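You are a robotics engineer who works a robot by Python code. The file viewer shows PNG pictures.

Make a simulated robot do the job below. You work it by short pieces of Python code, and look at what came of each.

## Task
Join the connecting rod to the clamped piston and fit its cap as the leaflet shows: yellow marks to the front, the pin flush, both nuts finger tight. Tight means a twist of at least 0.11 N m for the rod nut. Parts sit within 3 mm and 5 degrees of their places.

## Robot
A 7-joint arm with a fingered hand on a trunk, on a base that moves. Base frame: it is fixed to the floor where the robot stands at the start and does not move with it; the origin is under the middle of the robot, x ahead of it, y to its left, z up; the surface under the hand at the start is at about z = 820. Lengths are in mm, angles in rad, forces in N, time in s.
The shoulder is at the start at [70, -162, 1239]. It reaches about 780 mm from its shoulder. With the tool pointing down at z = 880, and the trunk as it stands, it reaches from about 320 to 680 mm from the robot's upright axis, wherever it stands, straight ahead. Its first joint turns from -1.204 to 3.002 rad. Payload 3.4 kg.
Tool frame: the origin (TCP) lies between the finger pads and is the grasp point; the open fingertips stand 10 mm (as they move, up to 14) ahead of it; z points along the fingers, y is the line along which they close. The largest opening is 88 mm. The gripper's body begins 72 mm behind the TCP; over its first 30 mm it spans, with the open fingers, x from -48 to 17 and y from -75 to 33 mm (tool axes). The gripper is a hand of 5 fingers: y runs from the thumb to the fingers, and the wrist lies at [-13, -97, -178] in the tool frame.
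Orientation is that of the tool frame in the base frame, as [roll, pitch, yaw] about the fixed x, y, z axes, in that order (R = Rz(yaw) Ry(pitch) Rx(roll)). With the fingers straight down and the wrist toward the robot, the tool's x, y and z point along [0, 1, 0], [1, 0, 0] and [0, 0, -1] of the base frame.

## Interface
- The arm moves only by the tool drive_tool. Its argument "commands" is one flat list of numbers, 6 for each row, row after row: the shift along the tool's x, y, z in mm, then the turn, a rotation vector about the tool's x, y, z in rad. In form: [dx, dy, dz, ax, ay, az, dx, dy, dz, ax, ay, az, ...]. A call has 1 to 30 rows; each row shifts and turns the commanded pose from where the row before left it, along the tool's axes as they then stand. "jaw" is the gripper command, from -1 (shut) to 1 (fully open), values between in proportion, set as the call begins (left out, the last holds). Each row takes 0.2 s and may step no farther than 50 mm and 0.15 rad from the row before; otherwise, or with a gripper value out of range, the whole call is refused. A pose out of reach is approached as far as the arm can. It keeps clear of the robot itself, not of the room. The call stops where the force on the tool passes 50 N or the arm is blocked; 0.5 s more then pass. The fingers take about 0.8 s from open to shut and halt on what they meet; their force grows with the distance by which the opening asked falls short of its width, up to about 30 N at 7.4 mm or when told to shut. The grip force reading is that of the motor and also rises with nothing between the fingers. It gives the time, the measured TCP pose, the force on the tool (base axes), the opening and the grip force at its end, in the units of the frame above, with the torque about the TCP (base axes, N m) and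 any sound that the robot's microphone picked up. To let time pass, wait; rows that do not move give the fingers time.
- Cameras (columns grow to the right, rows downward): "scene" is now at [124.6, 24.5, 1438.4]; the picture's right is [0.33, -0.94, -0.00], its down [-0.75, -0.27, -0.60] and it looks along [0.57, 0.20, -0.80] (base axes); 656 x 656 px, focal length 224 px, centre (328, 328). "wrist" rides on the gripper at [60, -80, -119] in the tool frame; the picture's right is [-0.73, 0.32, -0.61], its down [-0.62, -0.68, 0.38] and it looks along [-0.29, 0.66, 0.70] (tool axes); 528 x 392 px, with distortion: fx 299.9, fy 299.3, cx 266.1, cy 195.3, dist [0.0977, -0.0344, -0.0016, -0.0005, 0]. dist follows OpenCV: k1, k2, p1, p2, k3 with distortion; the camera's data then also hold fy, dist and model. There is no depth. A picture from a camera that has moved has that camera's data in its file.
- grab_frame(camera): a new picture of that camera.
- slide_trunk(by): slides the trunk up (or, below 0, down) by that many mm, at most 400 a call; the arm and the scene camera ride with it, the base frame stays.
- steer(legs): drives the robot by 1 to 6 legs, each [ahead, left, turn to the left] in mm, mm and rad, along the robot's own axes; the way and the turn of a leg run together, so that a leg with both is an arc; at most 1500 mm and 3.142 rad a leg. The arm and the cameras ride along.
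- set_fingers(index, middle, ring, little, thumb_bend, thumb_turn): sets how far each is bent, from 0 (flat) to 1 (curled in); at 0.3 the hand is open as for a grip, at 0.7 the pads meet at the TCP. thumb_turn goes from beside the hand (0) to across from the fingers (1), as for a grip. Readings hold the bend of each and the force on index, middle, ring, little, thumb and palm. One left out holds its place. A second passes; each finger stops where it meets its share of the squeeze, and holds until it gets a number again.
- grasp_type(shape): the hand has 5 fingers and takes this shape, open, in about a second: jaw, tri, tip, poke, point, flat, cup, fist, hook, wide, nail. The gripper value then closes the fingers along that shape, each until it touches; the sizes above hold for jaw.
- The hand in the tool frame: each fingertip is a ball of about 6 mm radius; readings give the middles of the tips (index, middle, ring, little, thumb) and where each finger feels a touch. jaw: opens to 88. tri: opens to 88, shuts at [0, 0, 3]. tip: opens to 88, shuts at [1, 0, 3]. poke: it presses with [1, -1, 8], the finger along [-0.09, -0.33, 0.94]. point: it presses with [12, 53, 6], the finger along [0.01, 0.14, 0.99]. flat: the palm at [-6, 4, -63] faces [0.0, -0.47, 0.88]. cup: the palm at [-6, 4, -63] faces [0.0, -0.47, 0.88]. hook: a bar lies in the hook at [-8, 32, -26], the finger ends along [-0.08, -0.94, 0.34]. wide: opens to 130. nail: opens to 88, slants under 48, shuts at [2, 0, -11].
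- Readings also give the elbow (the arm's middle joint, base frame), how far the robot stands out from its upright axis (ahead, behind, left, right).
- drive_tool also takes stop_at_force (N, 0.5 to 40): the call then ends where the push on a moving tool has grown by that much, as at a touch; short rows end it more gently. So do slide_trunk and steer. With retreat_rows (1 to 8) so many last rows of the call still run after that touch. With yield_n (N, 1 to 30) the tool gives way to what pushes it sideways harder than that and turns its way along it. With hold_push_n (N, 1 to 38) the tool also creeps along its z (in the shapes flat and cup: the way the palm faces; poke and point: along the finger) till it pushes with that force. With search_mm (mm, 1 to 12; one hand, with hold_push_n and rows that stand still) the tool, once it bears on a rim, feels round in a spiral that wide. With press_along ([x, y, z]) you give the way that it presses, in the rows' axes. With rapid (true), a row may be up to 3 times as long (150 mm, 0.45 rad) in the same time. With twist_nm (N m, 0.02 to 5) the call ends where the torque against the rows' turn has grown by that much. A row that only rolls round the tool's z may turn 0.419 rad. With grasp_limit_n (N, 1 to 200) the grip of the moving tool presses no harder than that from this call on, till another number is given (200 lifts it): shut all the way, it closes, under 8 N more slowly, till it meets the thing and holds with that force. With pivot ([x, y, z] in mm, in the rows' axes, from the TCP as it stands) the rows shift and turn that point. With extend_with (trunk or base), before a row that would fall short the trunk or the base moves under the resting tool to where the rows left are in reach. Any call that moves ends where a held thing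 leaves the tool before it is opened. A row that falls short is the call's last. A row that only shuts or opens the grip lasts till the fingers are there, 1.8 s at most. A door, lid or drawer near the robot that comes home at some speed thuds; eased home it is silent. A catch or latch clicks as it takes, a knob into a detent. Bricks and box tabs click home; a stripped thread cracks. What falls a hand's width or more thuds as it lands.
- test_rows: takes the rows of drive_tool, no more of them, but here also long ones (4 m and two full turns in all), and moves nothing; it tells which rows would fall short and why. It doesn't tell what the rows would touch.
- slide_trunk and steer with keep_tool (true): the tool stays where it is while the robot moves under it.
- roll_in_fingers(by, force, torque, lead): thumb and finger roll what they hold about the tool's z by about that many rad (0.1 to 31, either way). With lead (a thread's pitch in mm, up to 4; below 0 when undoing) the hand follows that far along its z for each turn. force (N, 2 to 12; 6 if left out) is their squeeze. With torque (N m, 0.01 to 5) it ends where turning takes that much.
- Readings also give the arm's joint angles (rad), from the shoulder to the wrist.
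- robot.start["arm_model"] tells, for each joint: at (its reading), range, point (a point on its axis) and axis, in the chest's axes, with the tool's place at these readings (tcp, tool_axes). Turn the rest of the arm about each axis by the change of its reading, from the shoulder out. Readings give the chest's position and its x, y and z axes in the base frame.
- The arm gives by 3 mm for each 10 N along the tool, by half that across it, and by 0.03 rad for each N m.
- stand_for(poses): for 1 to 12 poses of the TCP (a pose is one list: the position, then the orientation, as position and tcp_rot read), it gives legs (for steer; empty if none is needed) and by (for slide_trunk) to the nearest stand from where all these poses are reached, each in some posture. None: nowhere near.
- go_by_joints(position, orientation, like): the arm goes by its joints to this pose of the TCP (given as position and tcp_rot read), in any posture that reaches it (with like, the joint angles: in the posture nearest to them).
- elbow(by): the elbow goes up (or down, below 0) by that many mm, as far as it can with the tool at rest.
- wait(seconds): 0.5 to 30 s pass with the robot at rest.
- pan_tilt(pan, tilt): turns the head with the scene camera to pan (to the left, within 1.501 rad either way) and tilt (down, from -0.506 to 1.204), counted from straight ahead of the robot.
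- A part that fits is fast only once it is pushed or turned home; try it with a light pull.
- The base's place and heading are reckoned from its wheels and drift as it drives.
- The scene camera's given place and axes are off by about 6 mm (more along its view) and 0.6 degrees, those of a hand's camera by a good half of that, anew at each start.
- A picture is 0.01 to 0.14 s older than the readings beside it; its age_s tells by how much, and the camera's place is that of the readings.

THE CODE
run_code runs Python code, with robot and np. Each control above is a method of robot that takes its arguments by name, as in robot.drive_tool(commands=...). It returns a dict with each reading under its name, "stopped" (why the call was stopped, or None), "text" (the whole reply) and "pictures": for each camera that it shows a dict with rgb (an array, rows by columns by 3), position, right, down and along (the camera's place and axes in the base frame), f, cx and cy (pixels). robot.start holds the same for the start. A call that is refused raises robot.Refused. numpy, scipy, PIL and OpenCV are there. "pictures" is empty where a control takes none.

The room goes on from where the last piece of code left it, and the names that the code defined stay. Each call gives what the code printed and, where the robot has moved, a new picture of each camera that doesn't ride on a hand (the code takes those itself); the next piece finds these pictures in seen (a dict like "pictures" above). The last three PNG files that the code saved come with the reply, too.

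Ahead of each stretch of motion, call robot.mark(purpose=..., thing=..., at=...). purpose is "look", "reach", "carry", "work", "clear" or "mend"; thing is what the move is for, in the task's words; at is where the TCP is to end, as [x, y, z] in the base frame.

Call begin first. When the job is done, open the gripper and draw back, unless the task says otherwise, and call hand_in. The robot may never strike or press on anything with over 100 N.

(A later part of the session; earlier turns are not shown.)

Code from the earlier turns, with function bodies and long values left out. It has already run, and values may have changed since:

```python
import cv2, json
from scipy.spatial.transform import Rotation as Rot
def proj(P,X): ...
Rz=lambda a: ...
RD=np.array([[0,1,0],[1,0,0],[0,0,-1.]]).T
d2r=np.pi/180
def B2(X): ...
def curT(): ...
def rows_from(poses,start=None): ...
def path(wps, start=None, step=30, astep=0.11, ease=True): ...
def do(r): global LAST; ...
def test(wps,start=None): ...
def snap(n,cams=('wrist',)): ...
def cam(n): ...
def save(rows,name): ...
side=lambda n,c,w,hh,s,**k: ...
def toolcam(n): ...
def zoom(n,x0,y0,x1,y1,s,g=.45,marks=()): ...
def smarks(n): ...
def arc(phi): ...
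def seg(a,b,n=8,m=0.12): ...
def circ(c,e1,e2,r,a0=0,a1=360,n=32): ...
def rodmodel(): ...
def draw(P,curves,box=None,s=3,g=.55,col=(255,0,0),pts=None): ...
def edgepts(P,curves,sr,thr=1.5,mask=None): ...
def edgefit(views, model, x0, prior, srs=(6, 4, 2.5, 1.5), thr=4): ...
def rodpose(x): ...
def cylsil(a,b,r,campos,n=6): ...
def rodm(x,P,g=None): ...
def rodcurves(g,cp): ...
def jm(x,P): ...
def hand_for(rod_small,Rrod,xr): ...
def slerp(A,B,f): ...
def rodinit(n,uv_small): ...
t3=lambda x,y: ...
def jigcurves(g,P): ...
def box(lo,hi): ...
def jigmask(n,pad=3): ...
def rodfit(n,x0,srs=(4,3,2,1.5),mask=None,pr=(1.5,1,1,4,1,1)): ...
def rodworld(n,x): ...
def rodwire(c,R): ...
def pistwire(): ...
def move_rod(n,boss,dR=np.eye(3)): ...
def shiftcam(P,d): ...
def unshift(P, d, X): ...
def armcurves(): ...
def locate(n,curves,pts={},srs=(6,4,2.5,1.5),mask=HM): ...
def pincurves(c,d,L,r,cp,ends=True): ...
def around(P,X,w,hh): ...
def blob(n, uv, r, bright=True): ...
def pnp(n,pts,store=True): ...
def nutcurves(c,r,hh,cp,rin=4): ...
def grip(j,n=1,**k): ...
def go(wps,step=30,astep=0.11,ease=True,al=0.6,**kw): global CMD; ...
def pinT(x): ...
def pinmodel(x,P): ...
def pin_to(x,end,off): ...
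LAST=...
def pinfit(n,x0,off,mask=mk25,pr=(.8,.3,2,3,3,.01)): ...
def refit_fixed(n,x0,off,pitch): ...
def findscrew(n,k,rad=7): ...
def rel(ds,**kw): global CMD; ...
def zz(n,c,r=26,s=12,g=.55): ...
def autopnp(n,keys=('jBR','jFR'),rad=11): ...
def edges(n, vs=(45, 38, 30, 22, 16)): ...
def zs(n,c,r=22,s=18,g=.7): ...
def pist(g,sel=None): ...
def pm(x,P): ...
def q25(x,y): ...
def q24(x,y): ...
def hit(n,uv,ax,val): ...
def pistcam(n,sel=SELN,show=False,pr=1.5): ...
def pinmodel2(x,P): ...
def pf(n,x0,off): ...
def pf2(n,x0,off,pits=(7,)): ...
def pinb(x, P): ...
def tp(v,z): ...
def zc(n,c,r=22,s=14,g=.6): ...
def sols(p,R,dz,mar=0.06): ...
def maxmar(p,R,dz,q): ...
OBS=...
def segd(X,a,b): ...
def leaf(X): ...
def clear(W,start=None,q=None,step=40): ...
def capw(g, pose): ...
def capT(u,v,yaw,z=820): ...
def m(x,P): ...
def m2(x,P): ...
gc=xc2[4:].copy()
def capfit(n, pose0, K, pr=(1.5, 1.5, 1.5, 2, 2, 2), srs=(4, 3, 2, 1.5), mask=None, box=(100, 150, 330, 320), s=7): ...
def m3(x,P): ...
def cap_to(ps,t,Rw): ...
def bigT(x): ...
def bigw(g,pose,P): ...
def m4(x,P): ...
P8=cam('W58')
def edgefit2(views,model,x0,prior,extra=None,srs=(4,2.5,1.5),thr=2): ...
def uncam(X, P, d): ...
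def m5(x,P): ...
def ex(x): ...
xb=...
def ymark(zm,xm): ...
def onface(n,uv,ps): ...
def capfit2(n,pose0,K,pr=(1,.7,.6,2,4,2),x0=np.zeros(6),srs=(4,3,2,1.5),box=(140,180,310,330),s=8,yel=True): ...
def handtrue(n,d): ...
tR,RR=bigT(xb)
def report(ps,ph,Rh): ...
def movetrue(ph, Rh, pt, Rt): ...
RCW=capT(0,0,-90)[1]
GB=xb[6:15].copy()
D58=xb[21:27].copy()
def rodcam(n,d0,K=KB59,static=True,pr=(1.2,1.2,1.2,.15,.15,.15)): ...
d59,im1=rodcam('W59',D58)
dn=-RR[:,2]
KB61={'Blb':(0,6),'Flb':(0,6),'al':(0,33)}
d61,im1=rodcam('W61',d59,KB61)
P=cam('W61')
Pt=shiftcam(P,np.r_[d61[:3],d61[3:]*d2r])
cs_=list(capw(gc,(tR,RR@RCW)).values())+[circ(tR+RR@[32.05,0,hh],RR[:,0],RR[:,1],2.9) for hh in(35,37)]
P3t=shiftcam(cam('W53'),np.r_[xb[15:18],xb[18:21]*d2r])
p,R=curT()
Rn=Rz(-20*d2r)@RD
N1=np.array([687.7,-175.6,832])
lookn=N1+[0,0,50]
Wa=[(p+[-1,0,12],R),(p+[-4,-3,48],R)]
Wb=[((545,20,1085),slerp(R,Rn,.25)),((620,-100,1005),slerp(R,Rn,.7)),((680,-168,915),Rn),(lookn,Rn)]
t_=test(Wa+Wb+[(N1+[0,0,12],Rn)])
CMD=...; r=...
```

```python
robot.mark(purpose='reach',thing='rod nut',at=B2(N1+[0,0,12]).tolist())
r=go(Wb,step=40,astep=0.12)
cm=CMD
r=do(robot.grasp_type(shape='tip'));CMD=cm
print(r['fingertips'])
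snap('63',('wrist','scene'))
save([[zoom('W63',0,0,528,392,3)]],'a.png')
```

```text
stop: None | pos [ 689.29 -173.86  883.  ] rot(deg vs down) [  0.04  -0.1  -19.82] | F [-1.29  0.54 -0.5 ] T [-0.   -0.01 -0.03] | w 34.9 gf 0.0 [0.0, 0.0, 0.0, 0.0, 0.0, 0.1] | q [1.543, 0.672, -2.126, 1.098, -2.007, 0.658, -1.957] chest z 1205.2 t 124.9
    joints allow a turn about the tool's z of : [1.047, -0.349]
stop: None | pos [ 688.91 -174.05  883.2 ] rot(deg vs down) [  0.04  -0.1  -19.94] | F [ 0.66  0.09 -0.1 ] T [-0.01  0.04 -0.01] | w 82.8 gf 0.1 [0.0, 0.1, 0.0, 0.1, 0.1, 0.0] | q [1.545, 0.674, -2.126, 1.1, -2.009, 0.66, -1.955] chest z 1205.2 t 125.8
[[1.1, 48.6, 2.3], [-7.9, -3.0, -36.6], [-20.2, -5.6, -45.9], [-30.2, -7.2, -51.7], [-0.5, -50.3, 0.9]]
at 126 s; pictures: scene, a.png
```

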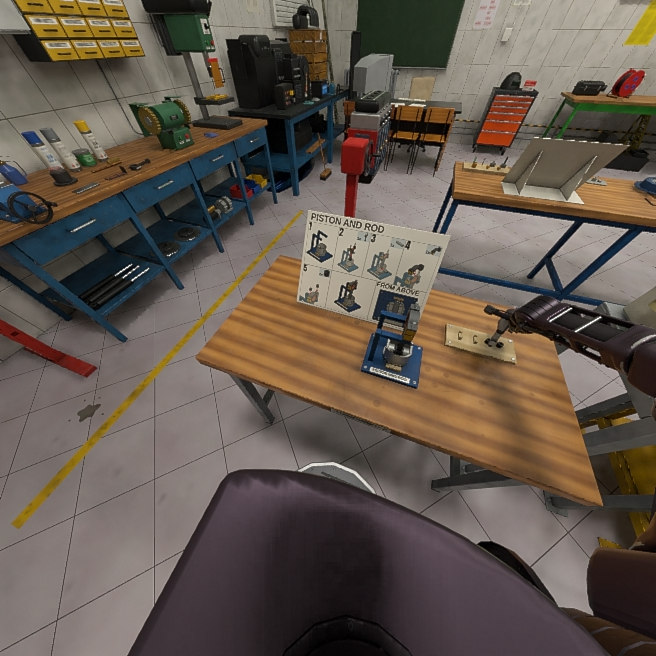

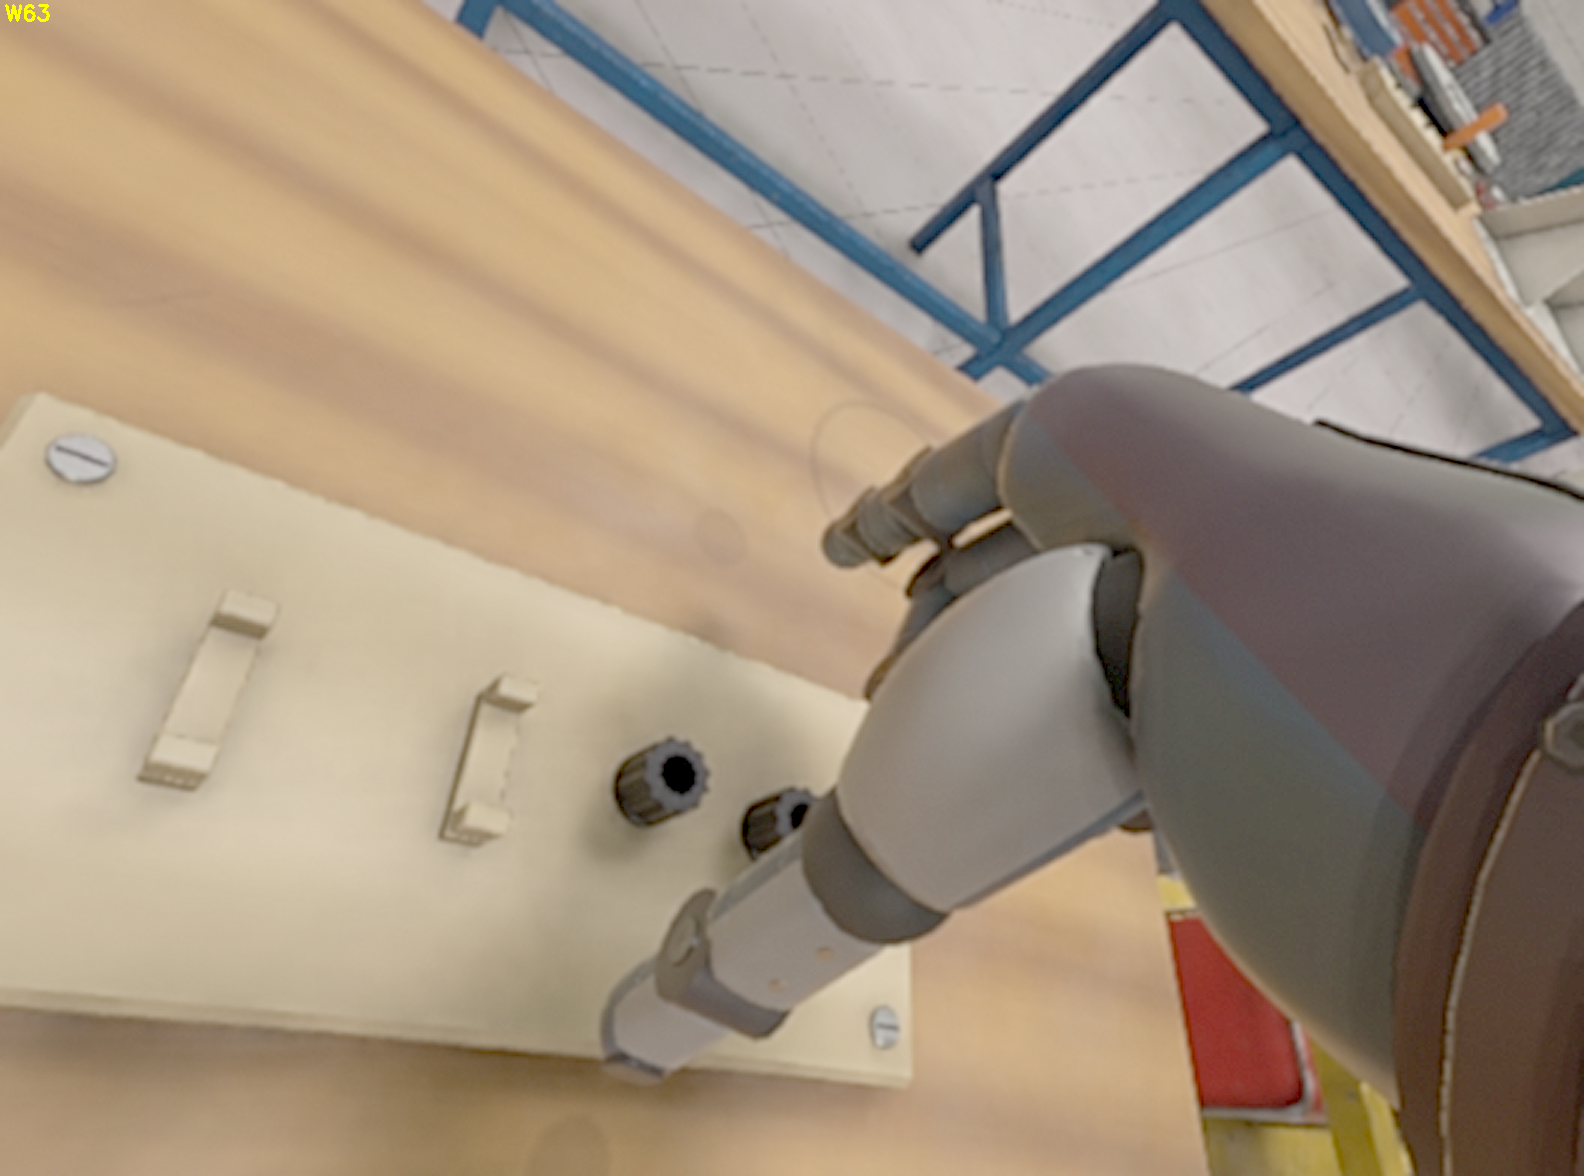

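```python
off=pnp('W63',{'tBL':blob('W63',t3(81,458),15),'tFR':blob('W63',t3(885,1027),9)})
def nutw(c,Rn_,g,cp):
    # c: centre of the base; g: radius, height, hole radius
    r,hh,rin=g;cl=Rn_.T@(cp-c);w=cl.copy();w[2]=0;w/=np.linalg.norm(w);w2=np.cross([0,0,1],w);tp_=np.array([0,0,hh]);o=np.zeros(3)
    s=cylsil(o+[0,0,2],tp_-[0,0,2],r,cl,6)
    C={'s0':s[0],'s1':s[1],'base':circ(o,w,w2,r,-75,75,13),'far':circ(tp_,-w,w2,r-.4,-75,75,13),'hole':circ(tp_,w,w2,rin,0,340,18)}
    return {k:v@Rn_.T+c for k,v in C.items()}
VN=[('W63',0,None),('W63',1,('s0','base')),('W25',1,None),('W24',1,('base','hole','far')),('W58',0,('s0','s1','base','far')),('W58',1,('s0','s1','base','far'))]
views=[]
for n,i,K in VN:
    P=cam(n) if n!='W58' else shiftcam(P8,np.r_[D58[:3],D58[3:]*d2r]);P['nut']=i;P['K']=K;views.append((P,None))
def mn(x,P):
    C=nutw(np.r_[x[2*P['nut']:2*P['nut']+2],x[4]],np.eye(3),x[5:8],P['position']);return [C[k] for k in (P['K'] or C)]
x0=[687.7,-175.6,687.8,-208.4,832,7.5,14,4]
def shown(x,E=None):
    ims=[]
    for j,(P,_) in enumerate(views):
        uv=proj(P,np.r_[x[2*P['nut']:2*P['nut']+2],839])[0].round().astype(int);rr=12 if VN[j][0]=='W58' else 24
        ims.append(draw(P,mn(x,P),(uv[0]-rr,uv[1]-rr,uv[0]+rr,uv[1]+rr),288//rr,pts=None if E is None else E[j]))
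    save([ims[:3],ims[3:]],'a.png')
shown(x0)
```

```text
W63 cam corr [-0.7   0.34 -0.94] [0.02 0.04 0.04] res [-0.03  0.09 -0.03 -0.05]
   true TCP - read TCP [-0.75  0.41 -1.01]
at 126 s; pictures: a.png
```

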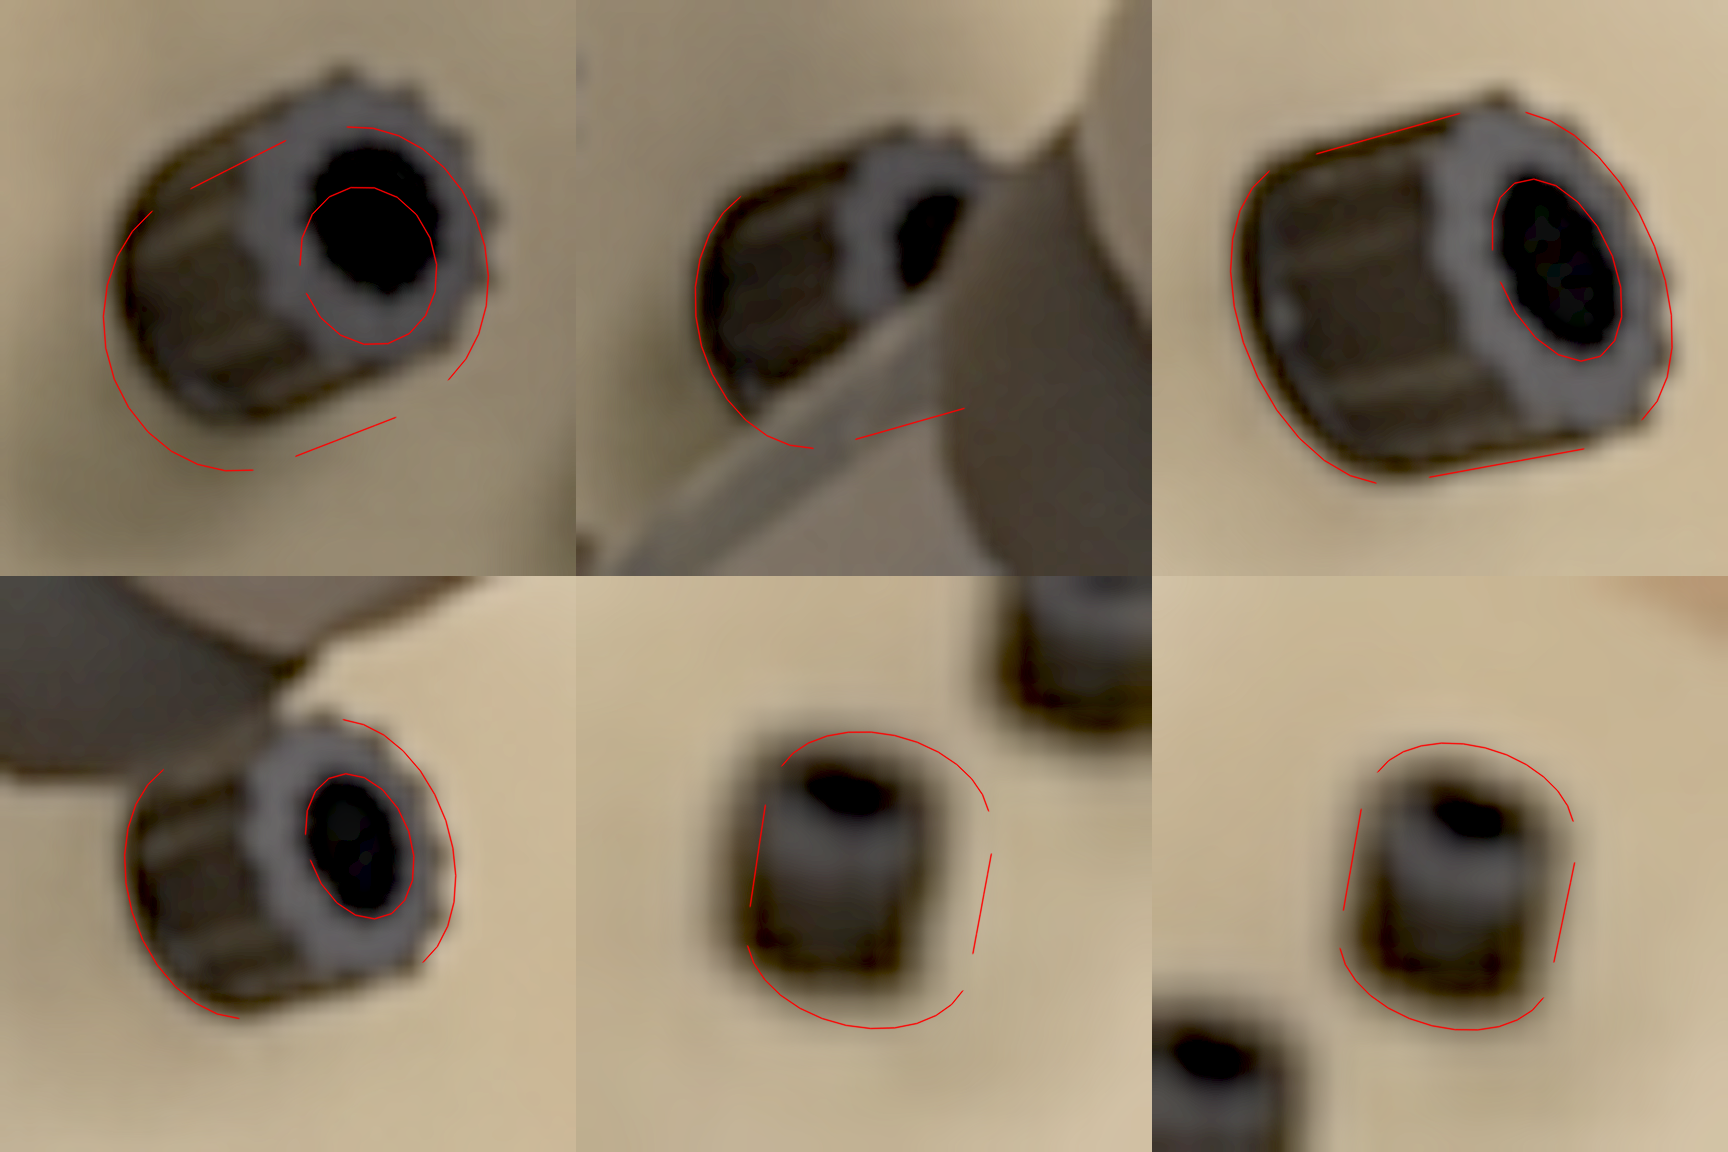

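```python
x0=[689.7,-175.2,688,-208.4,832,7.4,13.5,3.7]
xn,sd,E,e=edgefit2(views,mn,x0,[2,2,2,2,.6,.5,2,.5],srs=(2.5,1.5,1.5));print(xn,sd,e)
shown(xn,E)
GN=xn[5:8].copy();N1=np.r_[xn[:2],xn[4]];N2=np.r_[xn[2:4],xn[4]]
```

```text
[ 689.84 -175.03  687.38 -207.49  833.45    7.59   13.33    3.77] [0.12 0.17 0.16 0.22 0.3  0.05 0.15 0.05] 0.26331512736199614
at 126 s; pictures: a.png
```

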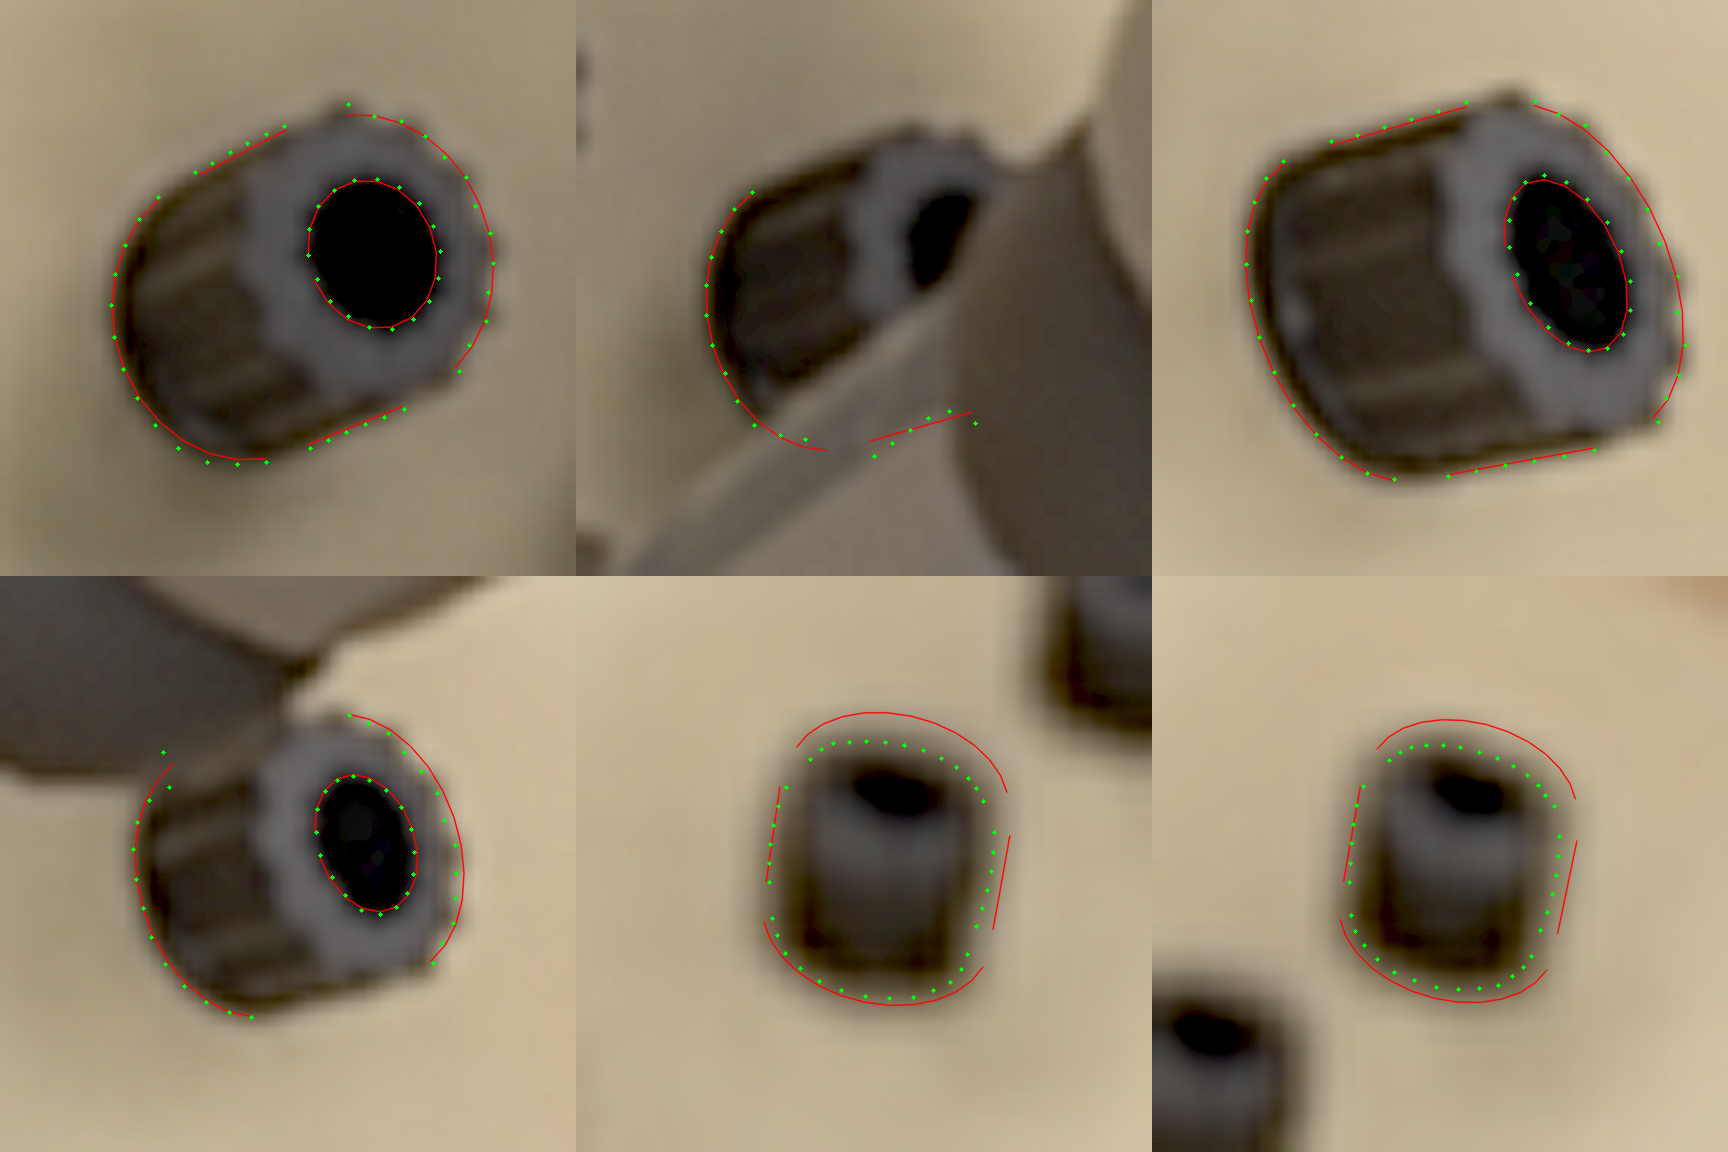

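```python
xn,sd,E,e=edgefit2(views[:1]+views[2:],mn,np.r_[xn[:4],832.3,xn[5:]],[2,2,2,2,.02,.5,2,.5],srs=(2,1.5));print(xn)
GN=xn[5:8].copy();N1=np.r_[xn[:2],xn[4]];N2=np.r_[xn[2:4],xn[4]]
gp=N1+[0,0,9+2.7]-Rn@[0.4,-0.5,0]
robot.mark(purpose='reach',thing='rod nut',at=B2(gp).tolist())
CMD=None
r=go([(gp-off+[0,0,14],Rn),(gp-off,Rn)],step=11,jaw=-0.38,grasp_limit_n=8)
print(r['fingertips'])
snap('64')
def nutfit(n,c0,K=('s0','s1','base','far','hole'),pr=(1.5,1.5,.5,.1,.1),rot0=(0,0),mask=None,srs=(4,2.5,1.5,1.5),box=(205,205,295,295),s=10):
    # nut in the tool frame: c0 is the point on its axis 9 mm over its base
    T=toolcam(n);F=np.diag([1.,-1,-1])
    def ps(x): Q=Rot.from_rotvec(np.r_[x[3:5],0]*d2r).as_matrix()@F;return x[:3]-9*Q[:,2],Q
    def mm(x,P): C=nutw(*ps(x),GN,P['position']);return [C[k] for k in K]
    x,sd,E,e=edgefit2([(T,mask)],mm,np.r_[c0,rot0],pr,srs=srs);print(n,'nut in tool',x,sd,round(e,2))
    return x,ps(x),draw(T,mm(x,T),box,s,pts=E[0])
x64,ps64,im=nutfit('W64',[0.4,-0.5,2.7],pr=(1.5,1.5,1,.1,.1))
save([[im,zoom('W64',205,205,295,295,10,.6)]],'a.png')
```

```text
[ 690.22 -175.58  687.95 -208.29  832.3     7.61   13.52    3.8 ]
stop: None | pos [ 690.64 -175.79  843.2 ] rot(deg vs down) [  0.04  -0.1  -19.82] | F [ 0.09 -0.03 -0.3 ] T [ 0.   -0.02 -0.01] | w 28.4 gf 0.1 [0.0, 0.0, 0.1, 0.0, 0.1, 0.0] | q [1.442, 0.62, -2.119, 0.972, -2.007, 0.581, -1.967] chest z 1205.2 t 127.5
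    joints allow a turn about the tool's z of : [0.873, -0.175]
[[0.5, 16.9, 3.4], [-8.0, -2.9, -39.7], [-20.6, -5.5, -47.2], [-30.9, -7.3, -51.7], [-0.5, -19.2, 1.9]]
W64 nut in tool [ 0.29 -0.11  2.03 -0.01  0.01] [0.25 0.35 0.52 0.1  0.1 ] 0.19
at 127 s; pictures: scene, a.png
```

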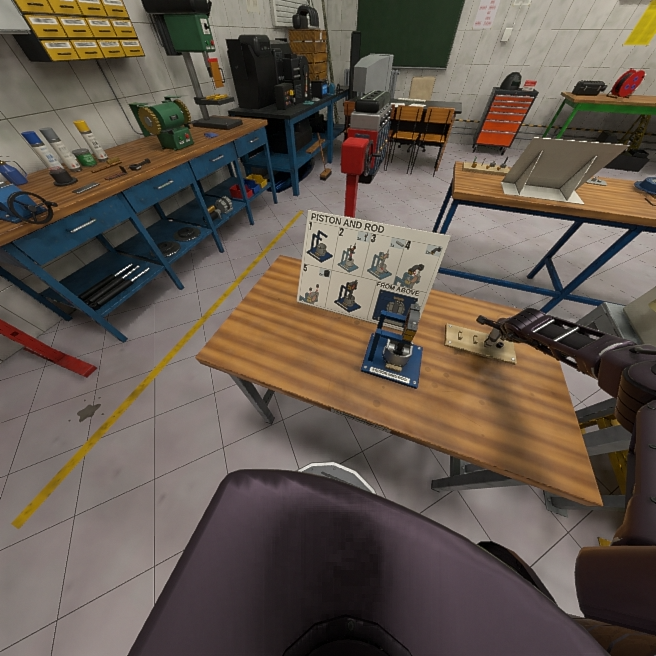

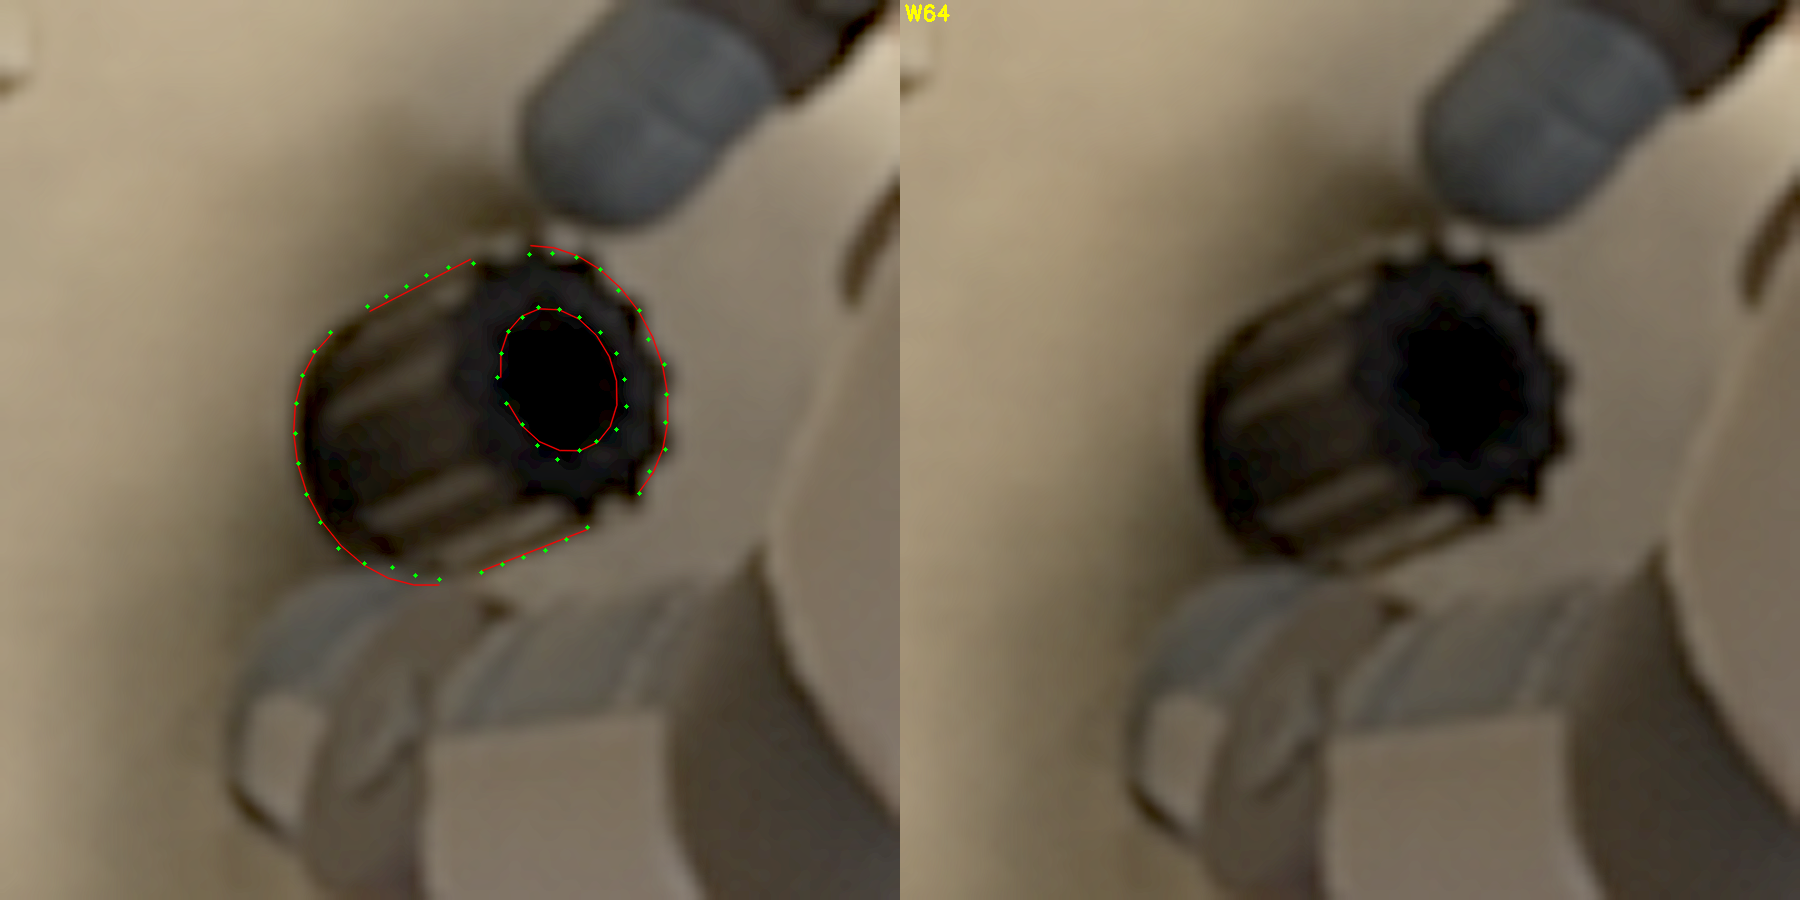

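```python
r=grip(-1,5,grasp_limit_n=8);print(r['fingertips'],r.get('touch'))
snap('65')
x65,ps65,im1=nutfit('W65',x64[:3],K=('s0','base','far','hole'),pr=(1.5,1.5,.3,3,3))
if min(r['finger forces'][0],r['finger forces'][4])>3:
    robot.mark(purpose='carry',thing='rod nut',at=B2([572,84,1042]).tolist())
    p,R=curT();r=go([(p+[0,0,8],R),(p+[-3,3,26],R)],step=9);print(r['fingertips'],r.get('touch'))
    snap('66')
    x66,ps66,im2=nutfit('W66',x65[:3],K=('s0','base','far','hole'),pr=(1.5,1.5,.3,3,3))
    save([[im1,im2]],'a.png')
else: save([[im1]],'a.png')
```

```text
stop: None | pos [ 690.05 -174.75  844.3 ] rot(deg vs down) [  0.04  -0.1  -19.94] | F [ 0.09 -0.03  0.5 ] T [0.01 0.01 0.  ] | w 13.5 gf 8.2 [7.4, 0.0, 0.1, 0.1, 7.4, 0.1] | q [1.442, 0.618, -2.117, 0.97, -2.005, 0.581, -1.965] chest z 1205.2 t 129.5
    mean force : [0.01, 0.11, 0.27]
    touch : [[1.8, 7.4, 3.1], None, None, None, [0.0, -8.7, 2.2]]
    joints allow a turn about the tool's z of : [0.873, -0.175]
[[1.7, 10.7, 3.1], [-6.7, -2.7, -48.8], [-20.4, -5.6, -53.1], [-30.4, -5.1, -57.6], [-0.8, -14.0, 2.1]] [[1.8, 7.4, 3.1], None, None, None, [0.0, -8.7, 2.2]]
W65 nut in tool [ 0.11 -0.05  1.9  -0.28  2.31] [0.15 0.21 0.28 1.11 0.93] 0.34
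stop: None | pos [ 687.12 -172.49  869.6 ] rot(deg vs down) [  0.02  -0.21 -19.94] | F [-0.73 -0.91 -0.6 ] T [0.04 0.01 0.02] | w 13.2 gf 8.4 [7.0, 0.1, 0.0, 0.0, 6.9, 0.0] | q [1.51, 0.663, -2.119, 1.082, -2.035, 0.642, -1.932] chest z 1205.2 t 130.6
    touch : [[0.8, 7.0, 3.1], None, None, None, [0.2, -8.2, 1.8]]
    joints allow a turn about the tool's z of : [1.047, -0.175]
[[1.7, 10.7, 3.1], [-7.2, -2.5, -49.4], [-20.2, -4.1, -55.5], [-31.2, -4.9, -59.2], [0.9, -12.9, 2.1]] [[0.8, 7.0, 3.1], None, None, None, [0.2, -8.2, 1.8]]
W66 nut in tool [ 0.47 -0.41  1.78  0.93  2.21] [0.15 0.21 0.28 1.08 0.93] 0.37
at 131 s; pictures: scene, a.png
```

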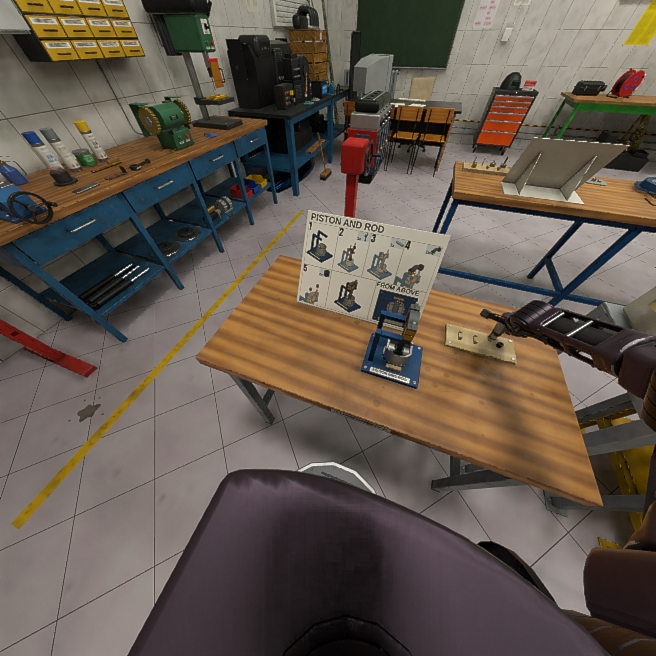

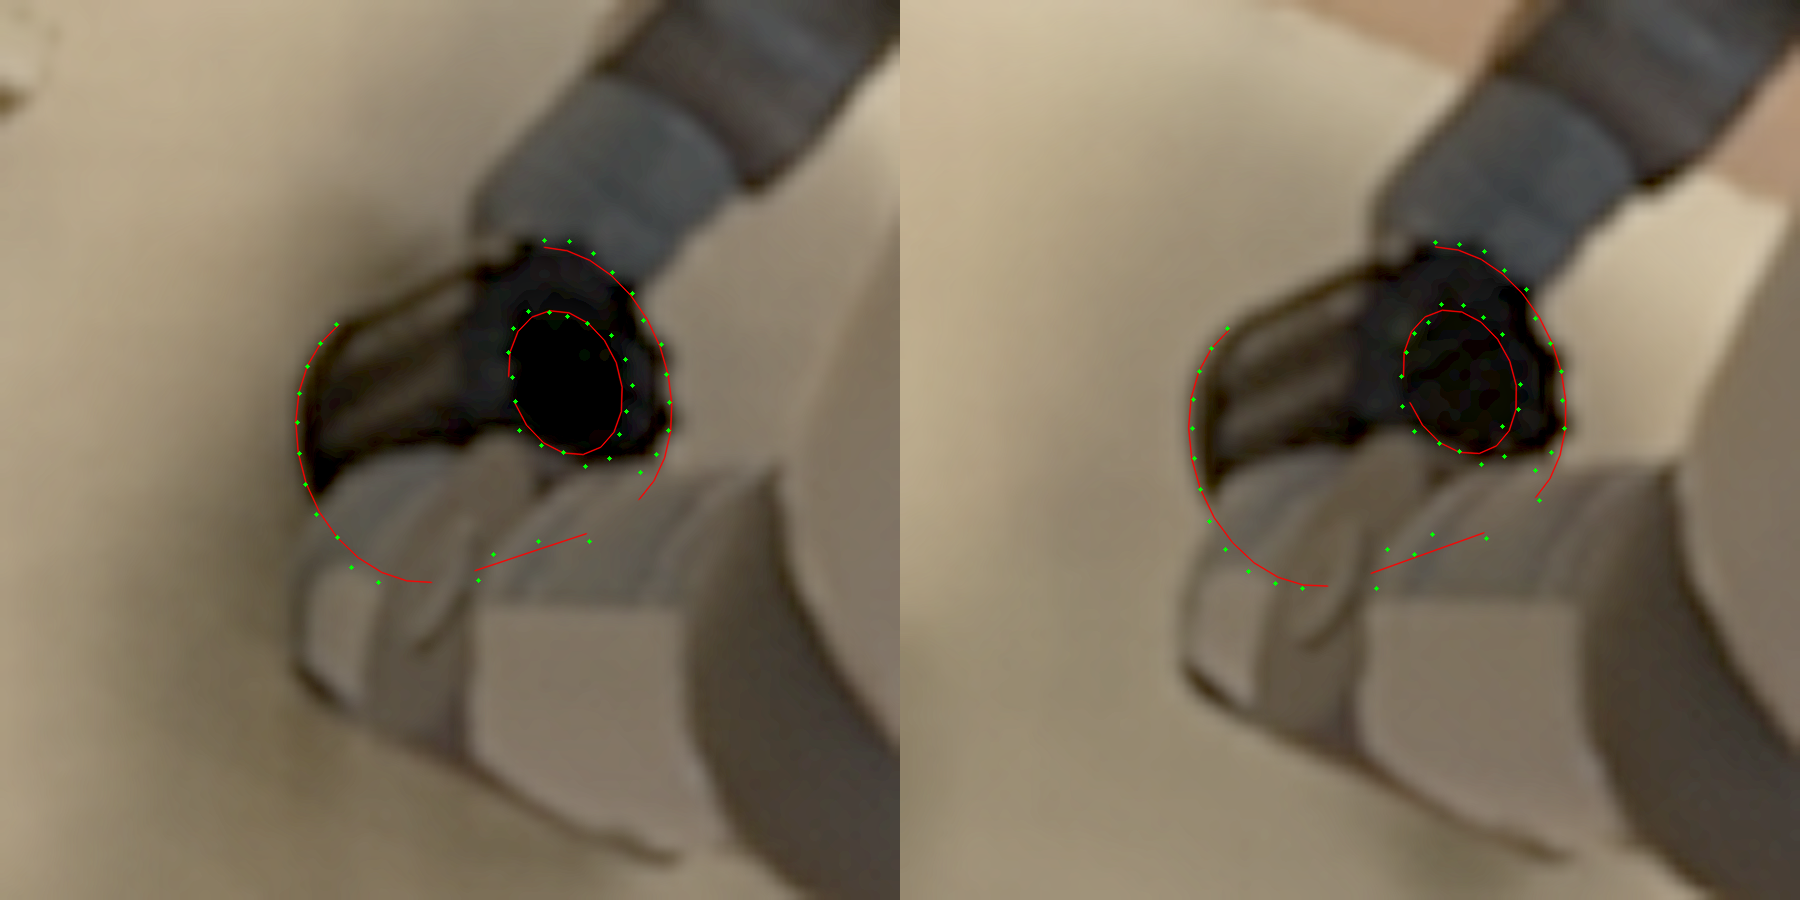

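```python
import inspect
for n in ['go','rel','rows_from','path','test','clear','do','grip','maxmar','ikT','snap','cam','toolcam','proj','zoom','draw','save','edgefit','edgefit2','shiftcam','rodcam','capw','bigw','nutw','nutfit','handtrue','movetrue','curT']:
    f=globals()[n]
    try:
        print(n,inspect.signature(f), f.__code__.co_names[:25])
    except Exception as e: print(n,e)
print(curT())
print(LAST['text'])
print(tR,RR,GB,gc,GN)
```

```text
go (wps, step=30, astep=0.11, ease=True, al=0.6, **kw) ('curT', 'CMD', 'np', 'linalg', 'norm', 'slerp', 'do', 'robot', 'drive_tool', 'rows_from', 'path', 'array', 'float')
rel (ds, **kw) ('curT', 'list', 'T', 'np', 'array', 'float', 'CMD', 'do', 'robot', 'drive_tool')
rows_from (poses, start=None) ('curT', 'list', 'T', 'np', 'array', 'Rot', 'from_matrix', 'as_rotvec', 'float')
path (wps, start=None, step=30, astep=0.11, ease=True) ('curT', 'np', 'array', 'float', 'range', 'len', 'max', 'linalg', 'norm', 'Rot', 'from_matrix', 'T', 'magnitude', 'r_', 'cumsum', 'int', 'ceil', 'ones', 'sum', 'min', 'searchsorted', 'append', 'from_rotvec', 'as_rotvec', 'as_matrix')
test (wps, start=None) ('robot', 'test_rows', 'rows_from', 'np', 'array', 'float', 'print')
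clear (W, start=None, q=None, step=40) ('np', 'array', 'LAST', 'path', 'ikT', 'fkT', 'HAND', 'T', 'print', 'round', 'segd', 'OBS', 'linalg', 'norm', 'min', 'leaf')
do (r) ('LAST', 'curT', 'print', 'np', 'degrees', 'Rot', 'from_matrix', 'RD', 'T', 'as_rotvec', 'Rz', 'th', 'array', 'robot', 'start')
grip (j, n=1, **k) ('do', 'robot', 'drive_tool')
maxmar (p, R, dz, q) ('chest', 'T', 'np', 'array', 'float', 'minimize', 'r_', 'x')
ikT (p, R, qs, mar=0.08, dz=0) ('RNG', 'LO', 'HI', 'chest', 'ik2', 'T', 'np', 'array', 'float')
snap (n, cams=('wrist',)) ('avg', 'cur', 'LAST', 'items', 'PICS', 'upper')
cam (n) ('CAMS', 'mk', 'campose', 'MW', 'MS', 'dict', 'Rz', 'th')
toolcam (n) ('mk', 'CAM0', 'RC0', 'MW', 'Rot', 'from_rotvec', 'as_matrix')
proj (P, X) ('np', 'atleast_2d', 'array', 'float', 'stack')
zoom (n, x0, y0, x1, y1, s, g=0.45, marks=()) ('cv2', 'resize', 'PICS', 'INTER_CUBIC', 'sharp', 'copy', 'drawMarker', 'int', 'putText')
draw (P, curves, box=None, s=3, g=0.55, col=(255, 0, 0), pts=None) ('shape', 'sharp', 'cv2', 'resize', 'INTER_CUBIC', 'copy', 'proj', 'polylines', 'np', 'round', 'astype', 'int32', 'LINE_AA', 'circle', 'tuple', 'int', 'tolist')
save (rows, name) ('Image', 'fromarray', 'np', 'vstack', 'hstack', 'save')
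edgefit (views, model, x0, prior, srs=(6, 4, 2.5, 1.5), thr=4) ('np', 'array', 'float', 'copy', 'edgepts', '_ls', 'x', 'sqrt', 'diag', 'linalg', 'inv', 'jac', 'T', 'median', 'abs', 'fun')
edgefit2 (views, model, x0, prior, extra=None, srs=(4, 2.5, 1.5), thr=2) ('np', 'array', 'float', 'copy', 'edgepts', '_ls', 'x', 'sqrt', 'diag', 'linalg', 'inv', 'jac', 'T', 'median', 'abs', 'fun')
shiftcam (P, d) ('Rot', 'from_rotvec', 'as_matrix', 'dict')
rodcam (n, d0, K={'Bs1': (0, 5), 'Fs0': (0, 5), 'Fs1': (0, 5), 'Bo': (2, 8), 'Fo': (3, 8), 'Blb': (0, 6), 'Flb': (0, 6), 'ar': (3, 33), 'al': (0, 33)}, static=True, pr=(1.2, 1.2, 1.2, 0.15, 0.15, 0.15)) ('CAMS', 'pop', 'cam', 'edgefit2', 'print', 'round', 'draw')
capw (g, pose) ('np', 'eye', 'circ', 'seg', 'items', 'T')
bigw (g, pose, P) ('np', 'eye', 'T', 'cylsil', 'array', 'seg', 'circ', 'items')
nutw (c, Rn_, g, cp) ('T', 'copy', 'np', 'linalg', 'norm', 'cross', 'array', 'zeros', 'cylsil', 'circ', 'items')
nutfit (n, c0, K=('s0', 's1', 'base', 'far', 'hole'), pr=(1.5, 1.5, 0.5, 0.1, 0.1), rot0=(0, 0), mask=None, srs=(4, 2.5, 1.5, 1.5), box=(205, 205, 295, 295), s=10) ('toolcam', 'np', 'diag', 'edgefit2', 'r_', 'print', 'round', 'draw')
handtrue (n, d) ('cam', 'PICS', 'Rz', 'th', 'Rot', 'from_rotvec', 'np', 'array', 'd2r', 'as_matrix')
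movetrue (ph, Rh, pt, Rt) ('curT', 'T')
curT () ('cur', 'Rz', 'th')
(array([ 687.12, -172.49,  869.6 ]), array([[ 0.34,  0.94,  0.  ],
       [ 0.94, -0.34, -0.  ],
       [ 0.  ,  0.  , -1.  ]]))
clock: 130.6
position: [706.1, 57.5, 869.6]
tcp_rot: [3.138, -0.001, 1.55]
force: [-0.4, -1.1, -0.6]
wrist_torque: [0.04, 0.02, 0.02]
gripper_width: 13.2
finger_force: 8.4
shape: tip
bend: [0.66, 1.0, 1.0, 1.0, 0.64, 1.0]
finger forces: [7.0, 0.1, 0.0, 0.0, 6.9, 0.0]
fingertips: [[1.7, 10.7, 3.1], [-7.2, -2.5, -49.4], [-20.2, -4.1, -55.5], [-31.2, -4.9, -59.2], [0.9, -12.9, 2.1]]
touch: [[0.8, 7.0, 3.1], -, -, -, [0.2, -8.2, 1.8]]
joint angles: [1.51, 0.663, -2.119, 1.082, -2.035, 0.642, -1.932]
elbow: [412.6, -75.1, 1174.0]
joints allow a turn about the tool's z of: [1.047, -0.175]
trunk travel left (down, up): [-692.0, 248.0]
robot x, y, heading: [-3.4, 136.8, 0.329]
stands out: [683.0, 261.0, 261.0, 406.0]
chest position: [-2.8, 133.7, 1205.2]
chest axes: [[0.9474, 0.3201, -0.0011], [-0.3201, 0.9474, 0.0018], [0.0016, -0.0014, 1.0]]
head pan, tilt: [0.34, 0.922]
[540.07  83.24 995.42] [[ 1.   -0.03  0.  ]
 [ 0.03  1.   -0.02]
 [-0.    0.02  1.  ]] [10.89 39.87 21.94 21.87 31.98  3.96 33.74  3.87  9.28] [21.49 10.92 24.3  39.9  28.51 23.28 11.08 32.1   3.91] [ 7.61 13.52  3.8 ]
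at 131 s; pictures: none, as the robot has not moved
```

```python
SR=tR+RR@np.array([32.05,0,35.8]); SF=tR+RR@np.array([-32.05,0,35.8]); print(SR,SF)
print(OBS)
q=np.array(LAST['joint angles']) if 'joint angles' in LAST else None
print(LAST.keys())
for yaw in [0,10,20,30,40,50]:
    R=RR@Rz(d2r(yaw))@RD if callable(d2r) else RR@Rz(d2r*yaw)@RD
    for S in (SR,SF):
        try:
            print(yaw,S.round(0),maxmar(S+[0,0,10],R,0,np.array(LAST['joint_angles'] if 'joint_angles' in LAST else LAST['joint angles'])))
        except Exception as e: print(e)
snap('67',('wrist','scene'))
save([[zoom('S67',0,0,656,656,1.5)]],'a.png')
```

```text
[ 572.15   83.69 1031.19] [ 508.08   81.66 1031.25]
[[ 509.     85.    971.  ]
 [ 509.     85.    983.  ]
 [ 509.     85.    995.  ]
 [ 509.     85.   1007.  ]
 [ 509.     85.   1019.  ]
 [ 509.     85.   1031.  ]
 [ 573.     85.    971.  ]
 [ 573.     85.    983.  ]
 [ 573.     85.    995.  ]
 [ 573.     85.   1007.  ]
 [ 573.     85.   1019.  ]
 [ 573.     85.   1031.  ]
 [ 501.     73.    971.  ]
 [ 501.     85.43  971.  ]
 [ 501.     97.86  971.  ]
 [ 501.    110.29  971.  ]
 [ 501.    122.71  971.  ]
 [ 501.    135.14  971.  ]
 [ 501.    147.57  971.  ]
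 [ 501.    160.    971.  ]
 [ 516.     73.    971.  ]
 [ 516.     85.43  971.  ]
 [ 516.     97.86  971.  ]
 [ 516.    110.29  971.  ]
 [ 516.    122.71  971.  ]
 [ 516.    135.14  971.  ]
 [ 516.    147.57  971.  ]
 [ 516.    160.    971.  ]
 [ 565.     73.    971.  ]
 [ 565.     85.43  971.  ]
 [ 565.     97.86  971.  ]
 [ 565.    110.29  971.  ]
 [ 565.    122.71  971.  ]
 [ 565.    135.14  971.  ]
 [ 565.    147.57  971.  ]
 [ 565.    160.    971.  ]
 [ 580.     73.    971.  ]
 [ 580.     85.43  971.  ]
 [ 580.     97.86  971.  ]
 [ 580.    110.29  971.  ]
 [ 580.    122.71  971.  ]
 [ 580.    135.14  971.  ]
 [ 580.    147.57  971.  ]
 [ 580.    160.    971.  ]
 [ 501.    160.    835.  ]
 [ 501.    160.    850.11]
 [ 501.    160.    865.22]
 [ 501.    160.    880.33]
 [ 501.    160.    895.44]
 [ 501.    160.    910.56]
 [ 501.    160.    925.67]
 [ 501.    160.    940.78]
 [ 501.    160.    955.89]
 [ 501.    160.    971.  ]
 [ 580.    160.    835.  ]
 [ 580.    160.    850.11]
 [ 580.    160.    865.22]
 [ 580.    160.    880.33]
 [ 580.    160.    895.44]
 [ 580.    160.    910.56]
 [ 580.    160.    925.67]
 [ 580.    160.    940.78]
 [ 580.    160.    955.89]
 [ 580.    160.    971.  ]
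 [ 578.6    85.    896.  ]
 [ 577.82   92.65  896.  ]
 [ 575.52   99.99  896.  ]
 [ 571.79  106.71  896.  ]
 [ 566.78  112.54  896.  ]
 [ 560.7   117.25  896.  ]
 [ 553.8   120.63  896.  ]
 [ 546.35  122.56  896.  ]
 [ 538.68  122.95  896.  ]
 [ 531.08  121.79  896.  ]
 [ 523.87  119.12  896.  ]
 [ 517.34  115.05  896.  ]
 [ 511.77  109.75  896.  ]
 [ 507.37  103.44  896.  ]
 [ 504.34   96.38  896.  ]
 [ 502.79   88.84  896.  ]
 [ 502.79   81.16  896.  ]
 [ 504.34   73.62  896.  ]
 [ 507.37   66.56  896.  ]
 [ 511.77   60.25  896.  ]
 [ 517.34   54.95  896.  ]
 [ 523.87   50.88  896.  ]
 [ 531.08   48.21  896.  ]
 [ 538.68   47.05  896.  ]
 [ 546.35   47.44  896.  ]
 [ 553.8    49.37  896.  ]
 [ 560.7    52.75  896.  ]
 [ 566.78   57.46  896.  ]
 [ 571.79   63.29  896.  ]
 [ 575.52   70.01  896.  ]
 [ 577.82   77.35  896.  ]
 [ 578.6    85.    896.  ]]
dict_keys(['stopped', 'text', 'clock', 'position', 'tcp_rot', 'force', 'wrist_torque', 'gripper_width', 'finger_force', 'shape', 'bend', 'finger forces', 'fingertips', 'touch', 'joint angles', 'elbow', "joints allow a turn about the tool's z of", 'trunk travel left (down, up)', 'robot x, y, heading', 'stands out', 'chest position', 'chest axes', 'head pan, tilt', 'pictures'])
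0 [ 572.   84. 1031.] [ 2.04  0.47 -2.15  1.9  -1.98  0.99 -1.57  0.42]
0 [ 508.   82. 1031.] [ 2.17  0.48 -2.23  2.18 -2.05  1.03 -1.32  0.34]
10 [ 572.   84. 1031.] [ 1.99  0.54 -2.08  1.9  -1.98  0.93 -1.79  0.48]
10 [ 508.   82. 1031.] [ 2.16  0.55 -2.23  2.18 -2.08  0.92 -1.51  0.33]
20 [ 572.   84. 1031.] [ 1.94  0.6  -2.02  1.88 -1.94  0.86 -2.05  0.55]
20 [ 508.   82. 1031.] [ 2.14  0.61 -2.22  2.16 -2.06  0.82 -1.73  0.35]
30 [ 572.   84. 1031.] [ 1.89  0.65 -1.95  1.85 -1.83  0.8  -2.33  0.61]
30 [ 508.   82. 1031.] [ 2.1   0.67 -2.18  2.13 -1.98  0.73 -2.    0.38]
40 [ 572.   84. 1031.] [ 2.02  0.6  -2.17  1.8  -1.57  0.57 -2.64  0.37]
40 [ 508.   82. 1031.] [ 2.06  0.71 -2.14  2.09 -1.84  0.66 -2.33  0.42]
50 [ 572.   84. 1031.] [ 1.69  0.7  -1.7   1.73 -1.57  0.85 -2.99  0.01]
50 [ 508.   82. 1031.] [ 2.13  0.68 -2.26  2.03 -1.59  0.5  -2.69  0.31]
at 131 s; pictures: a.png
```

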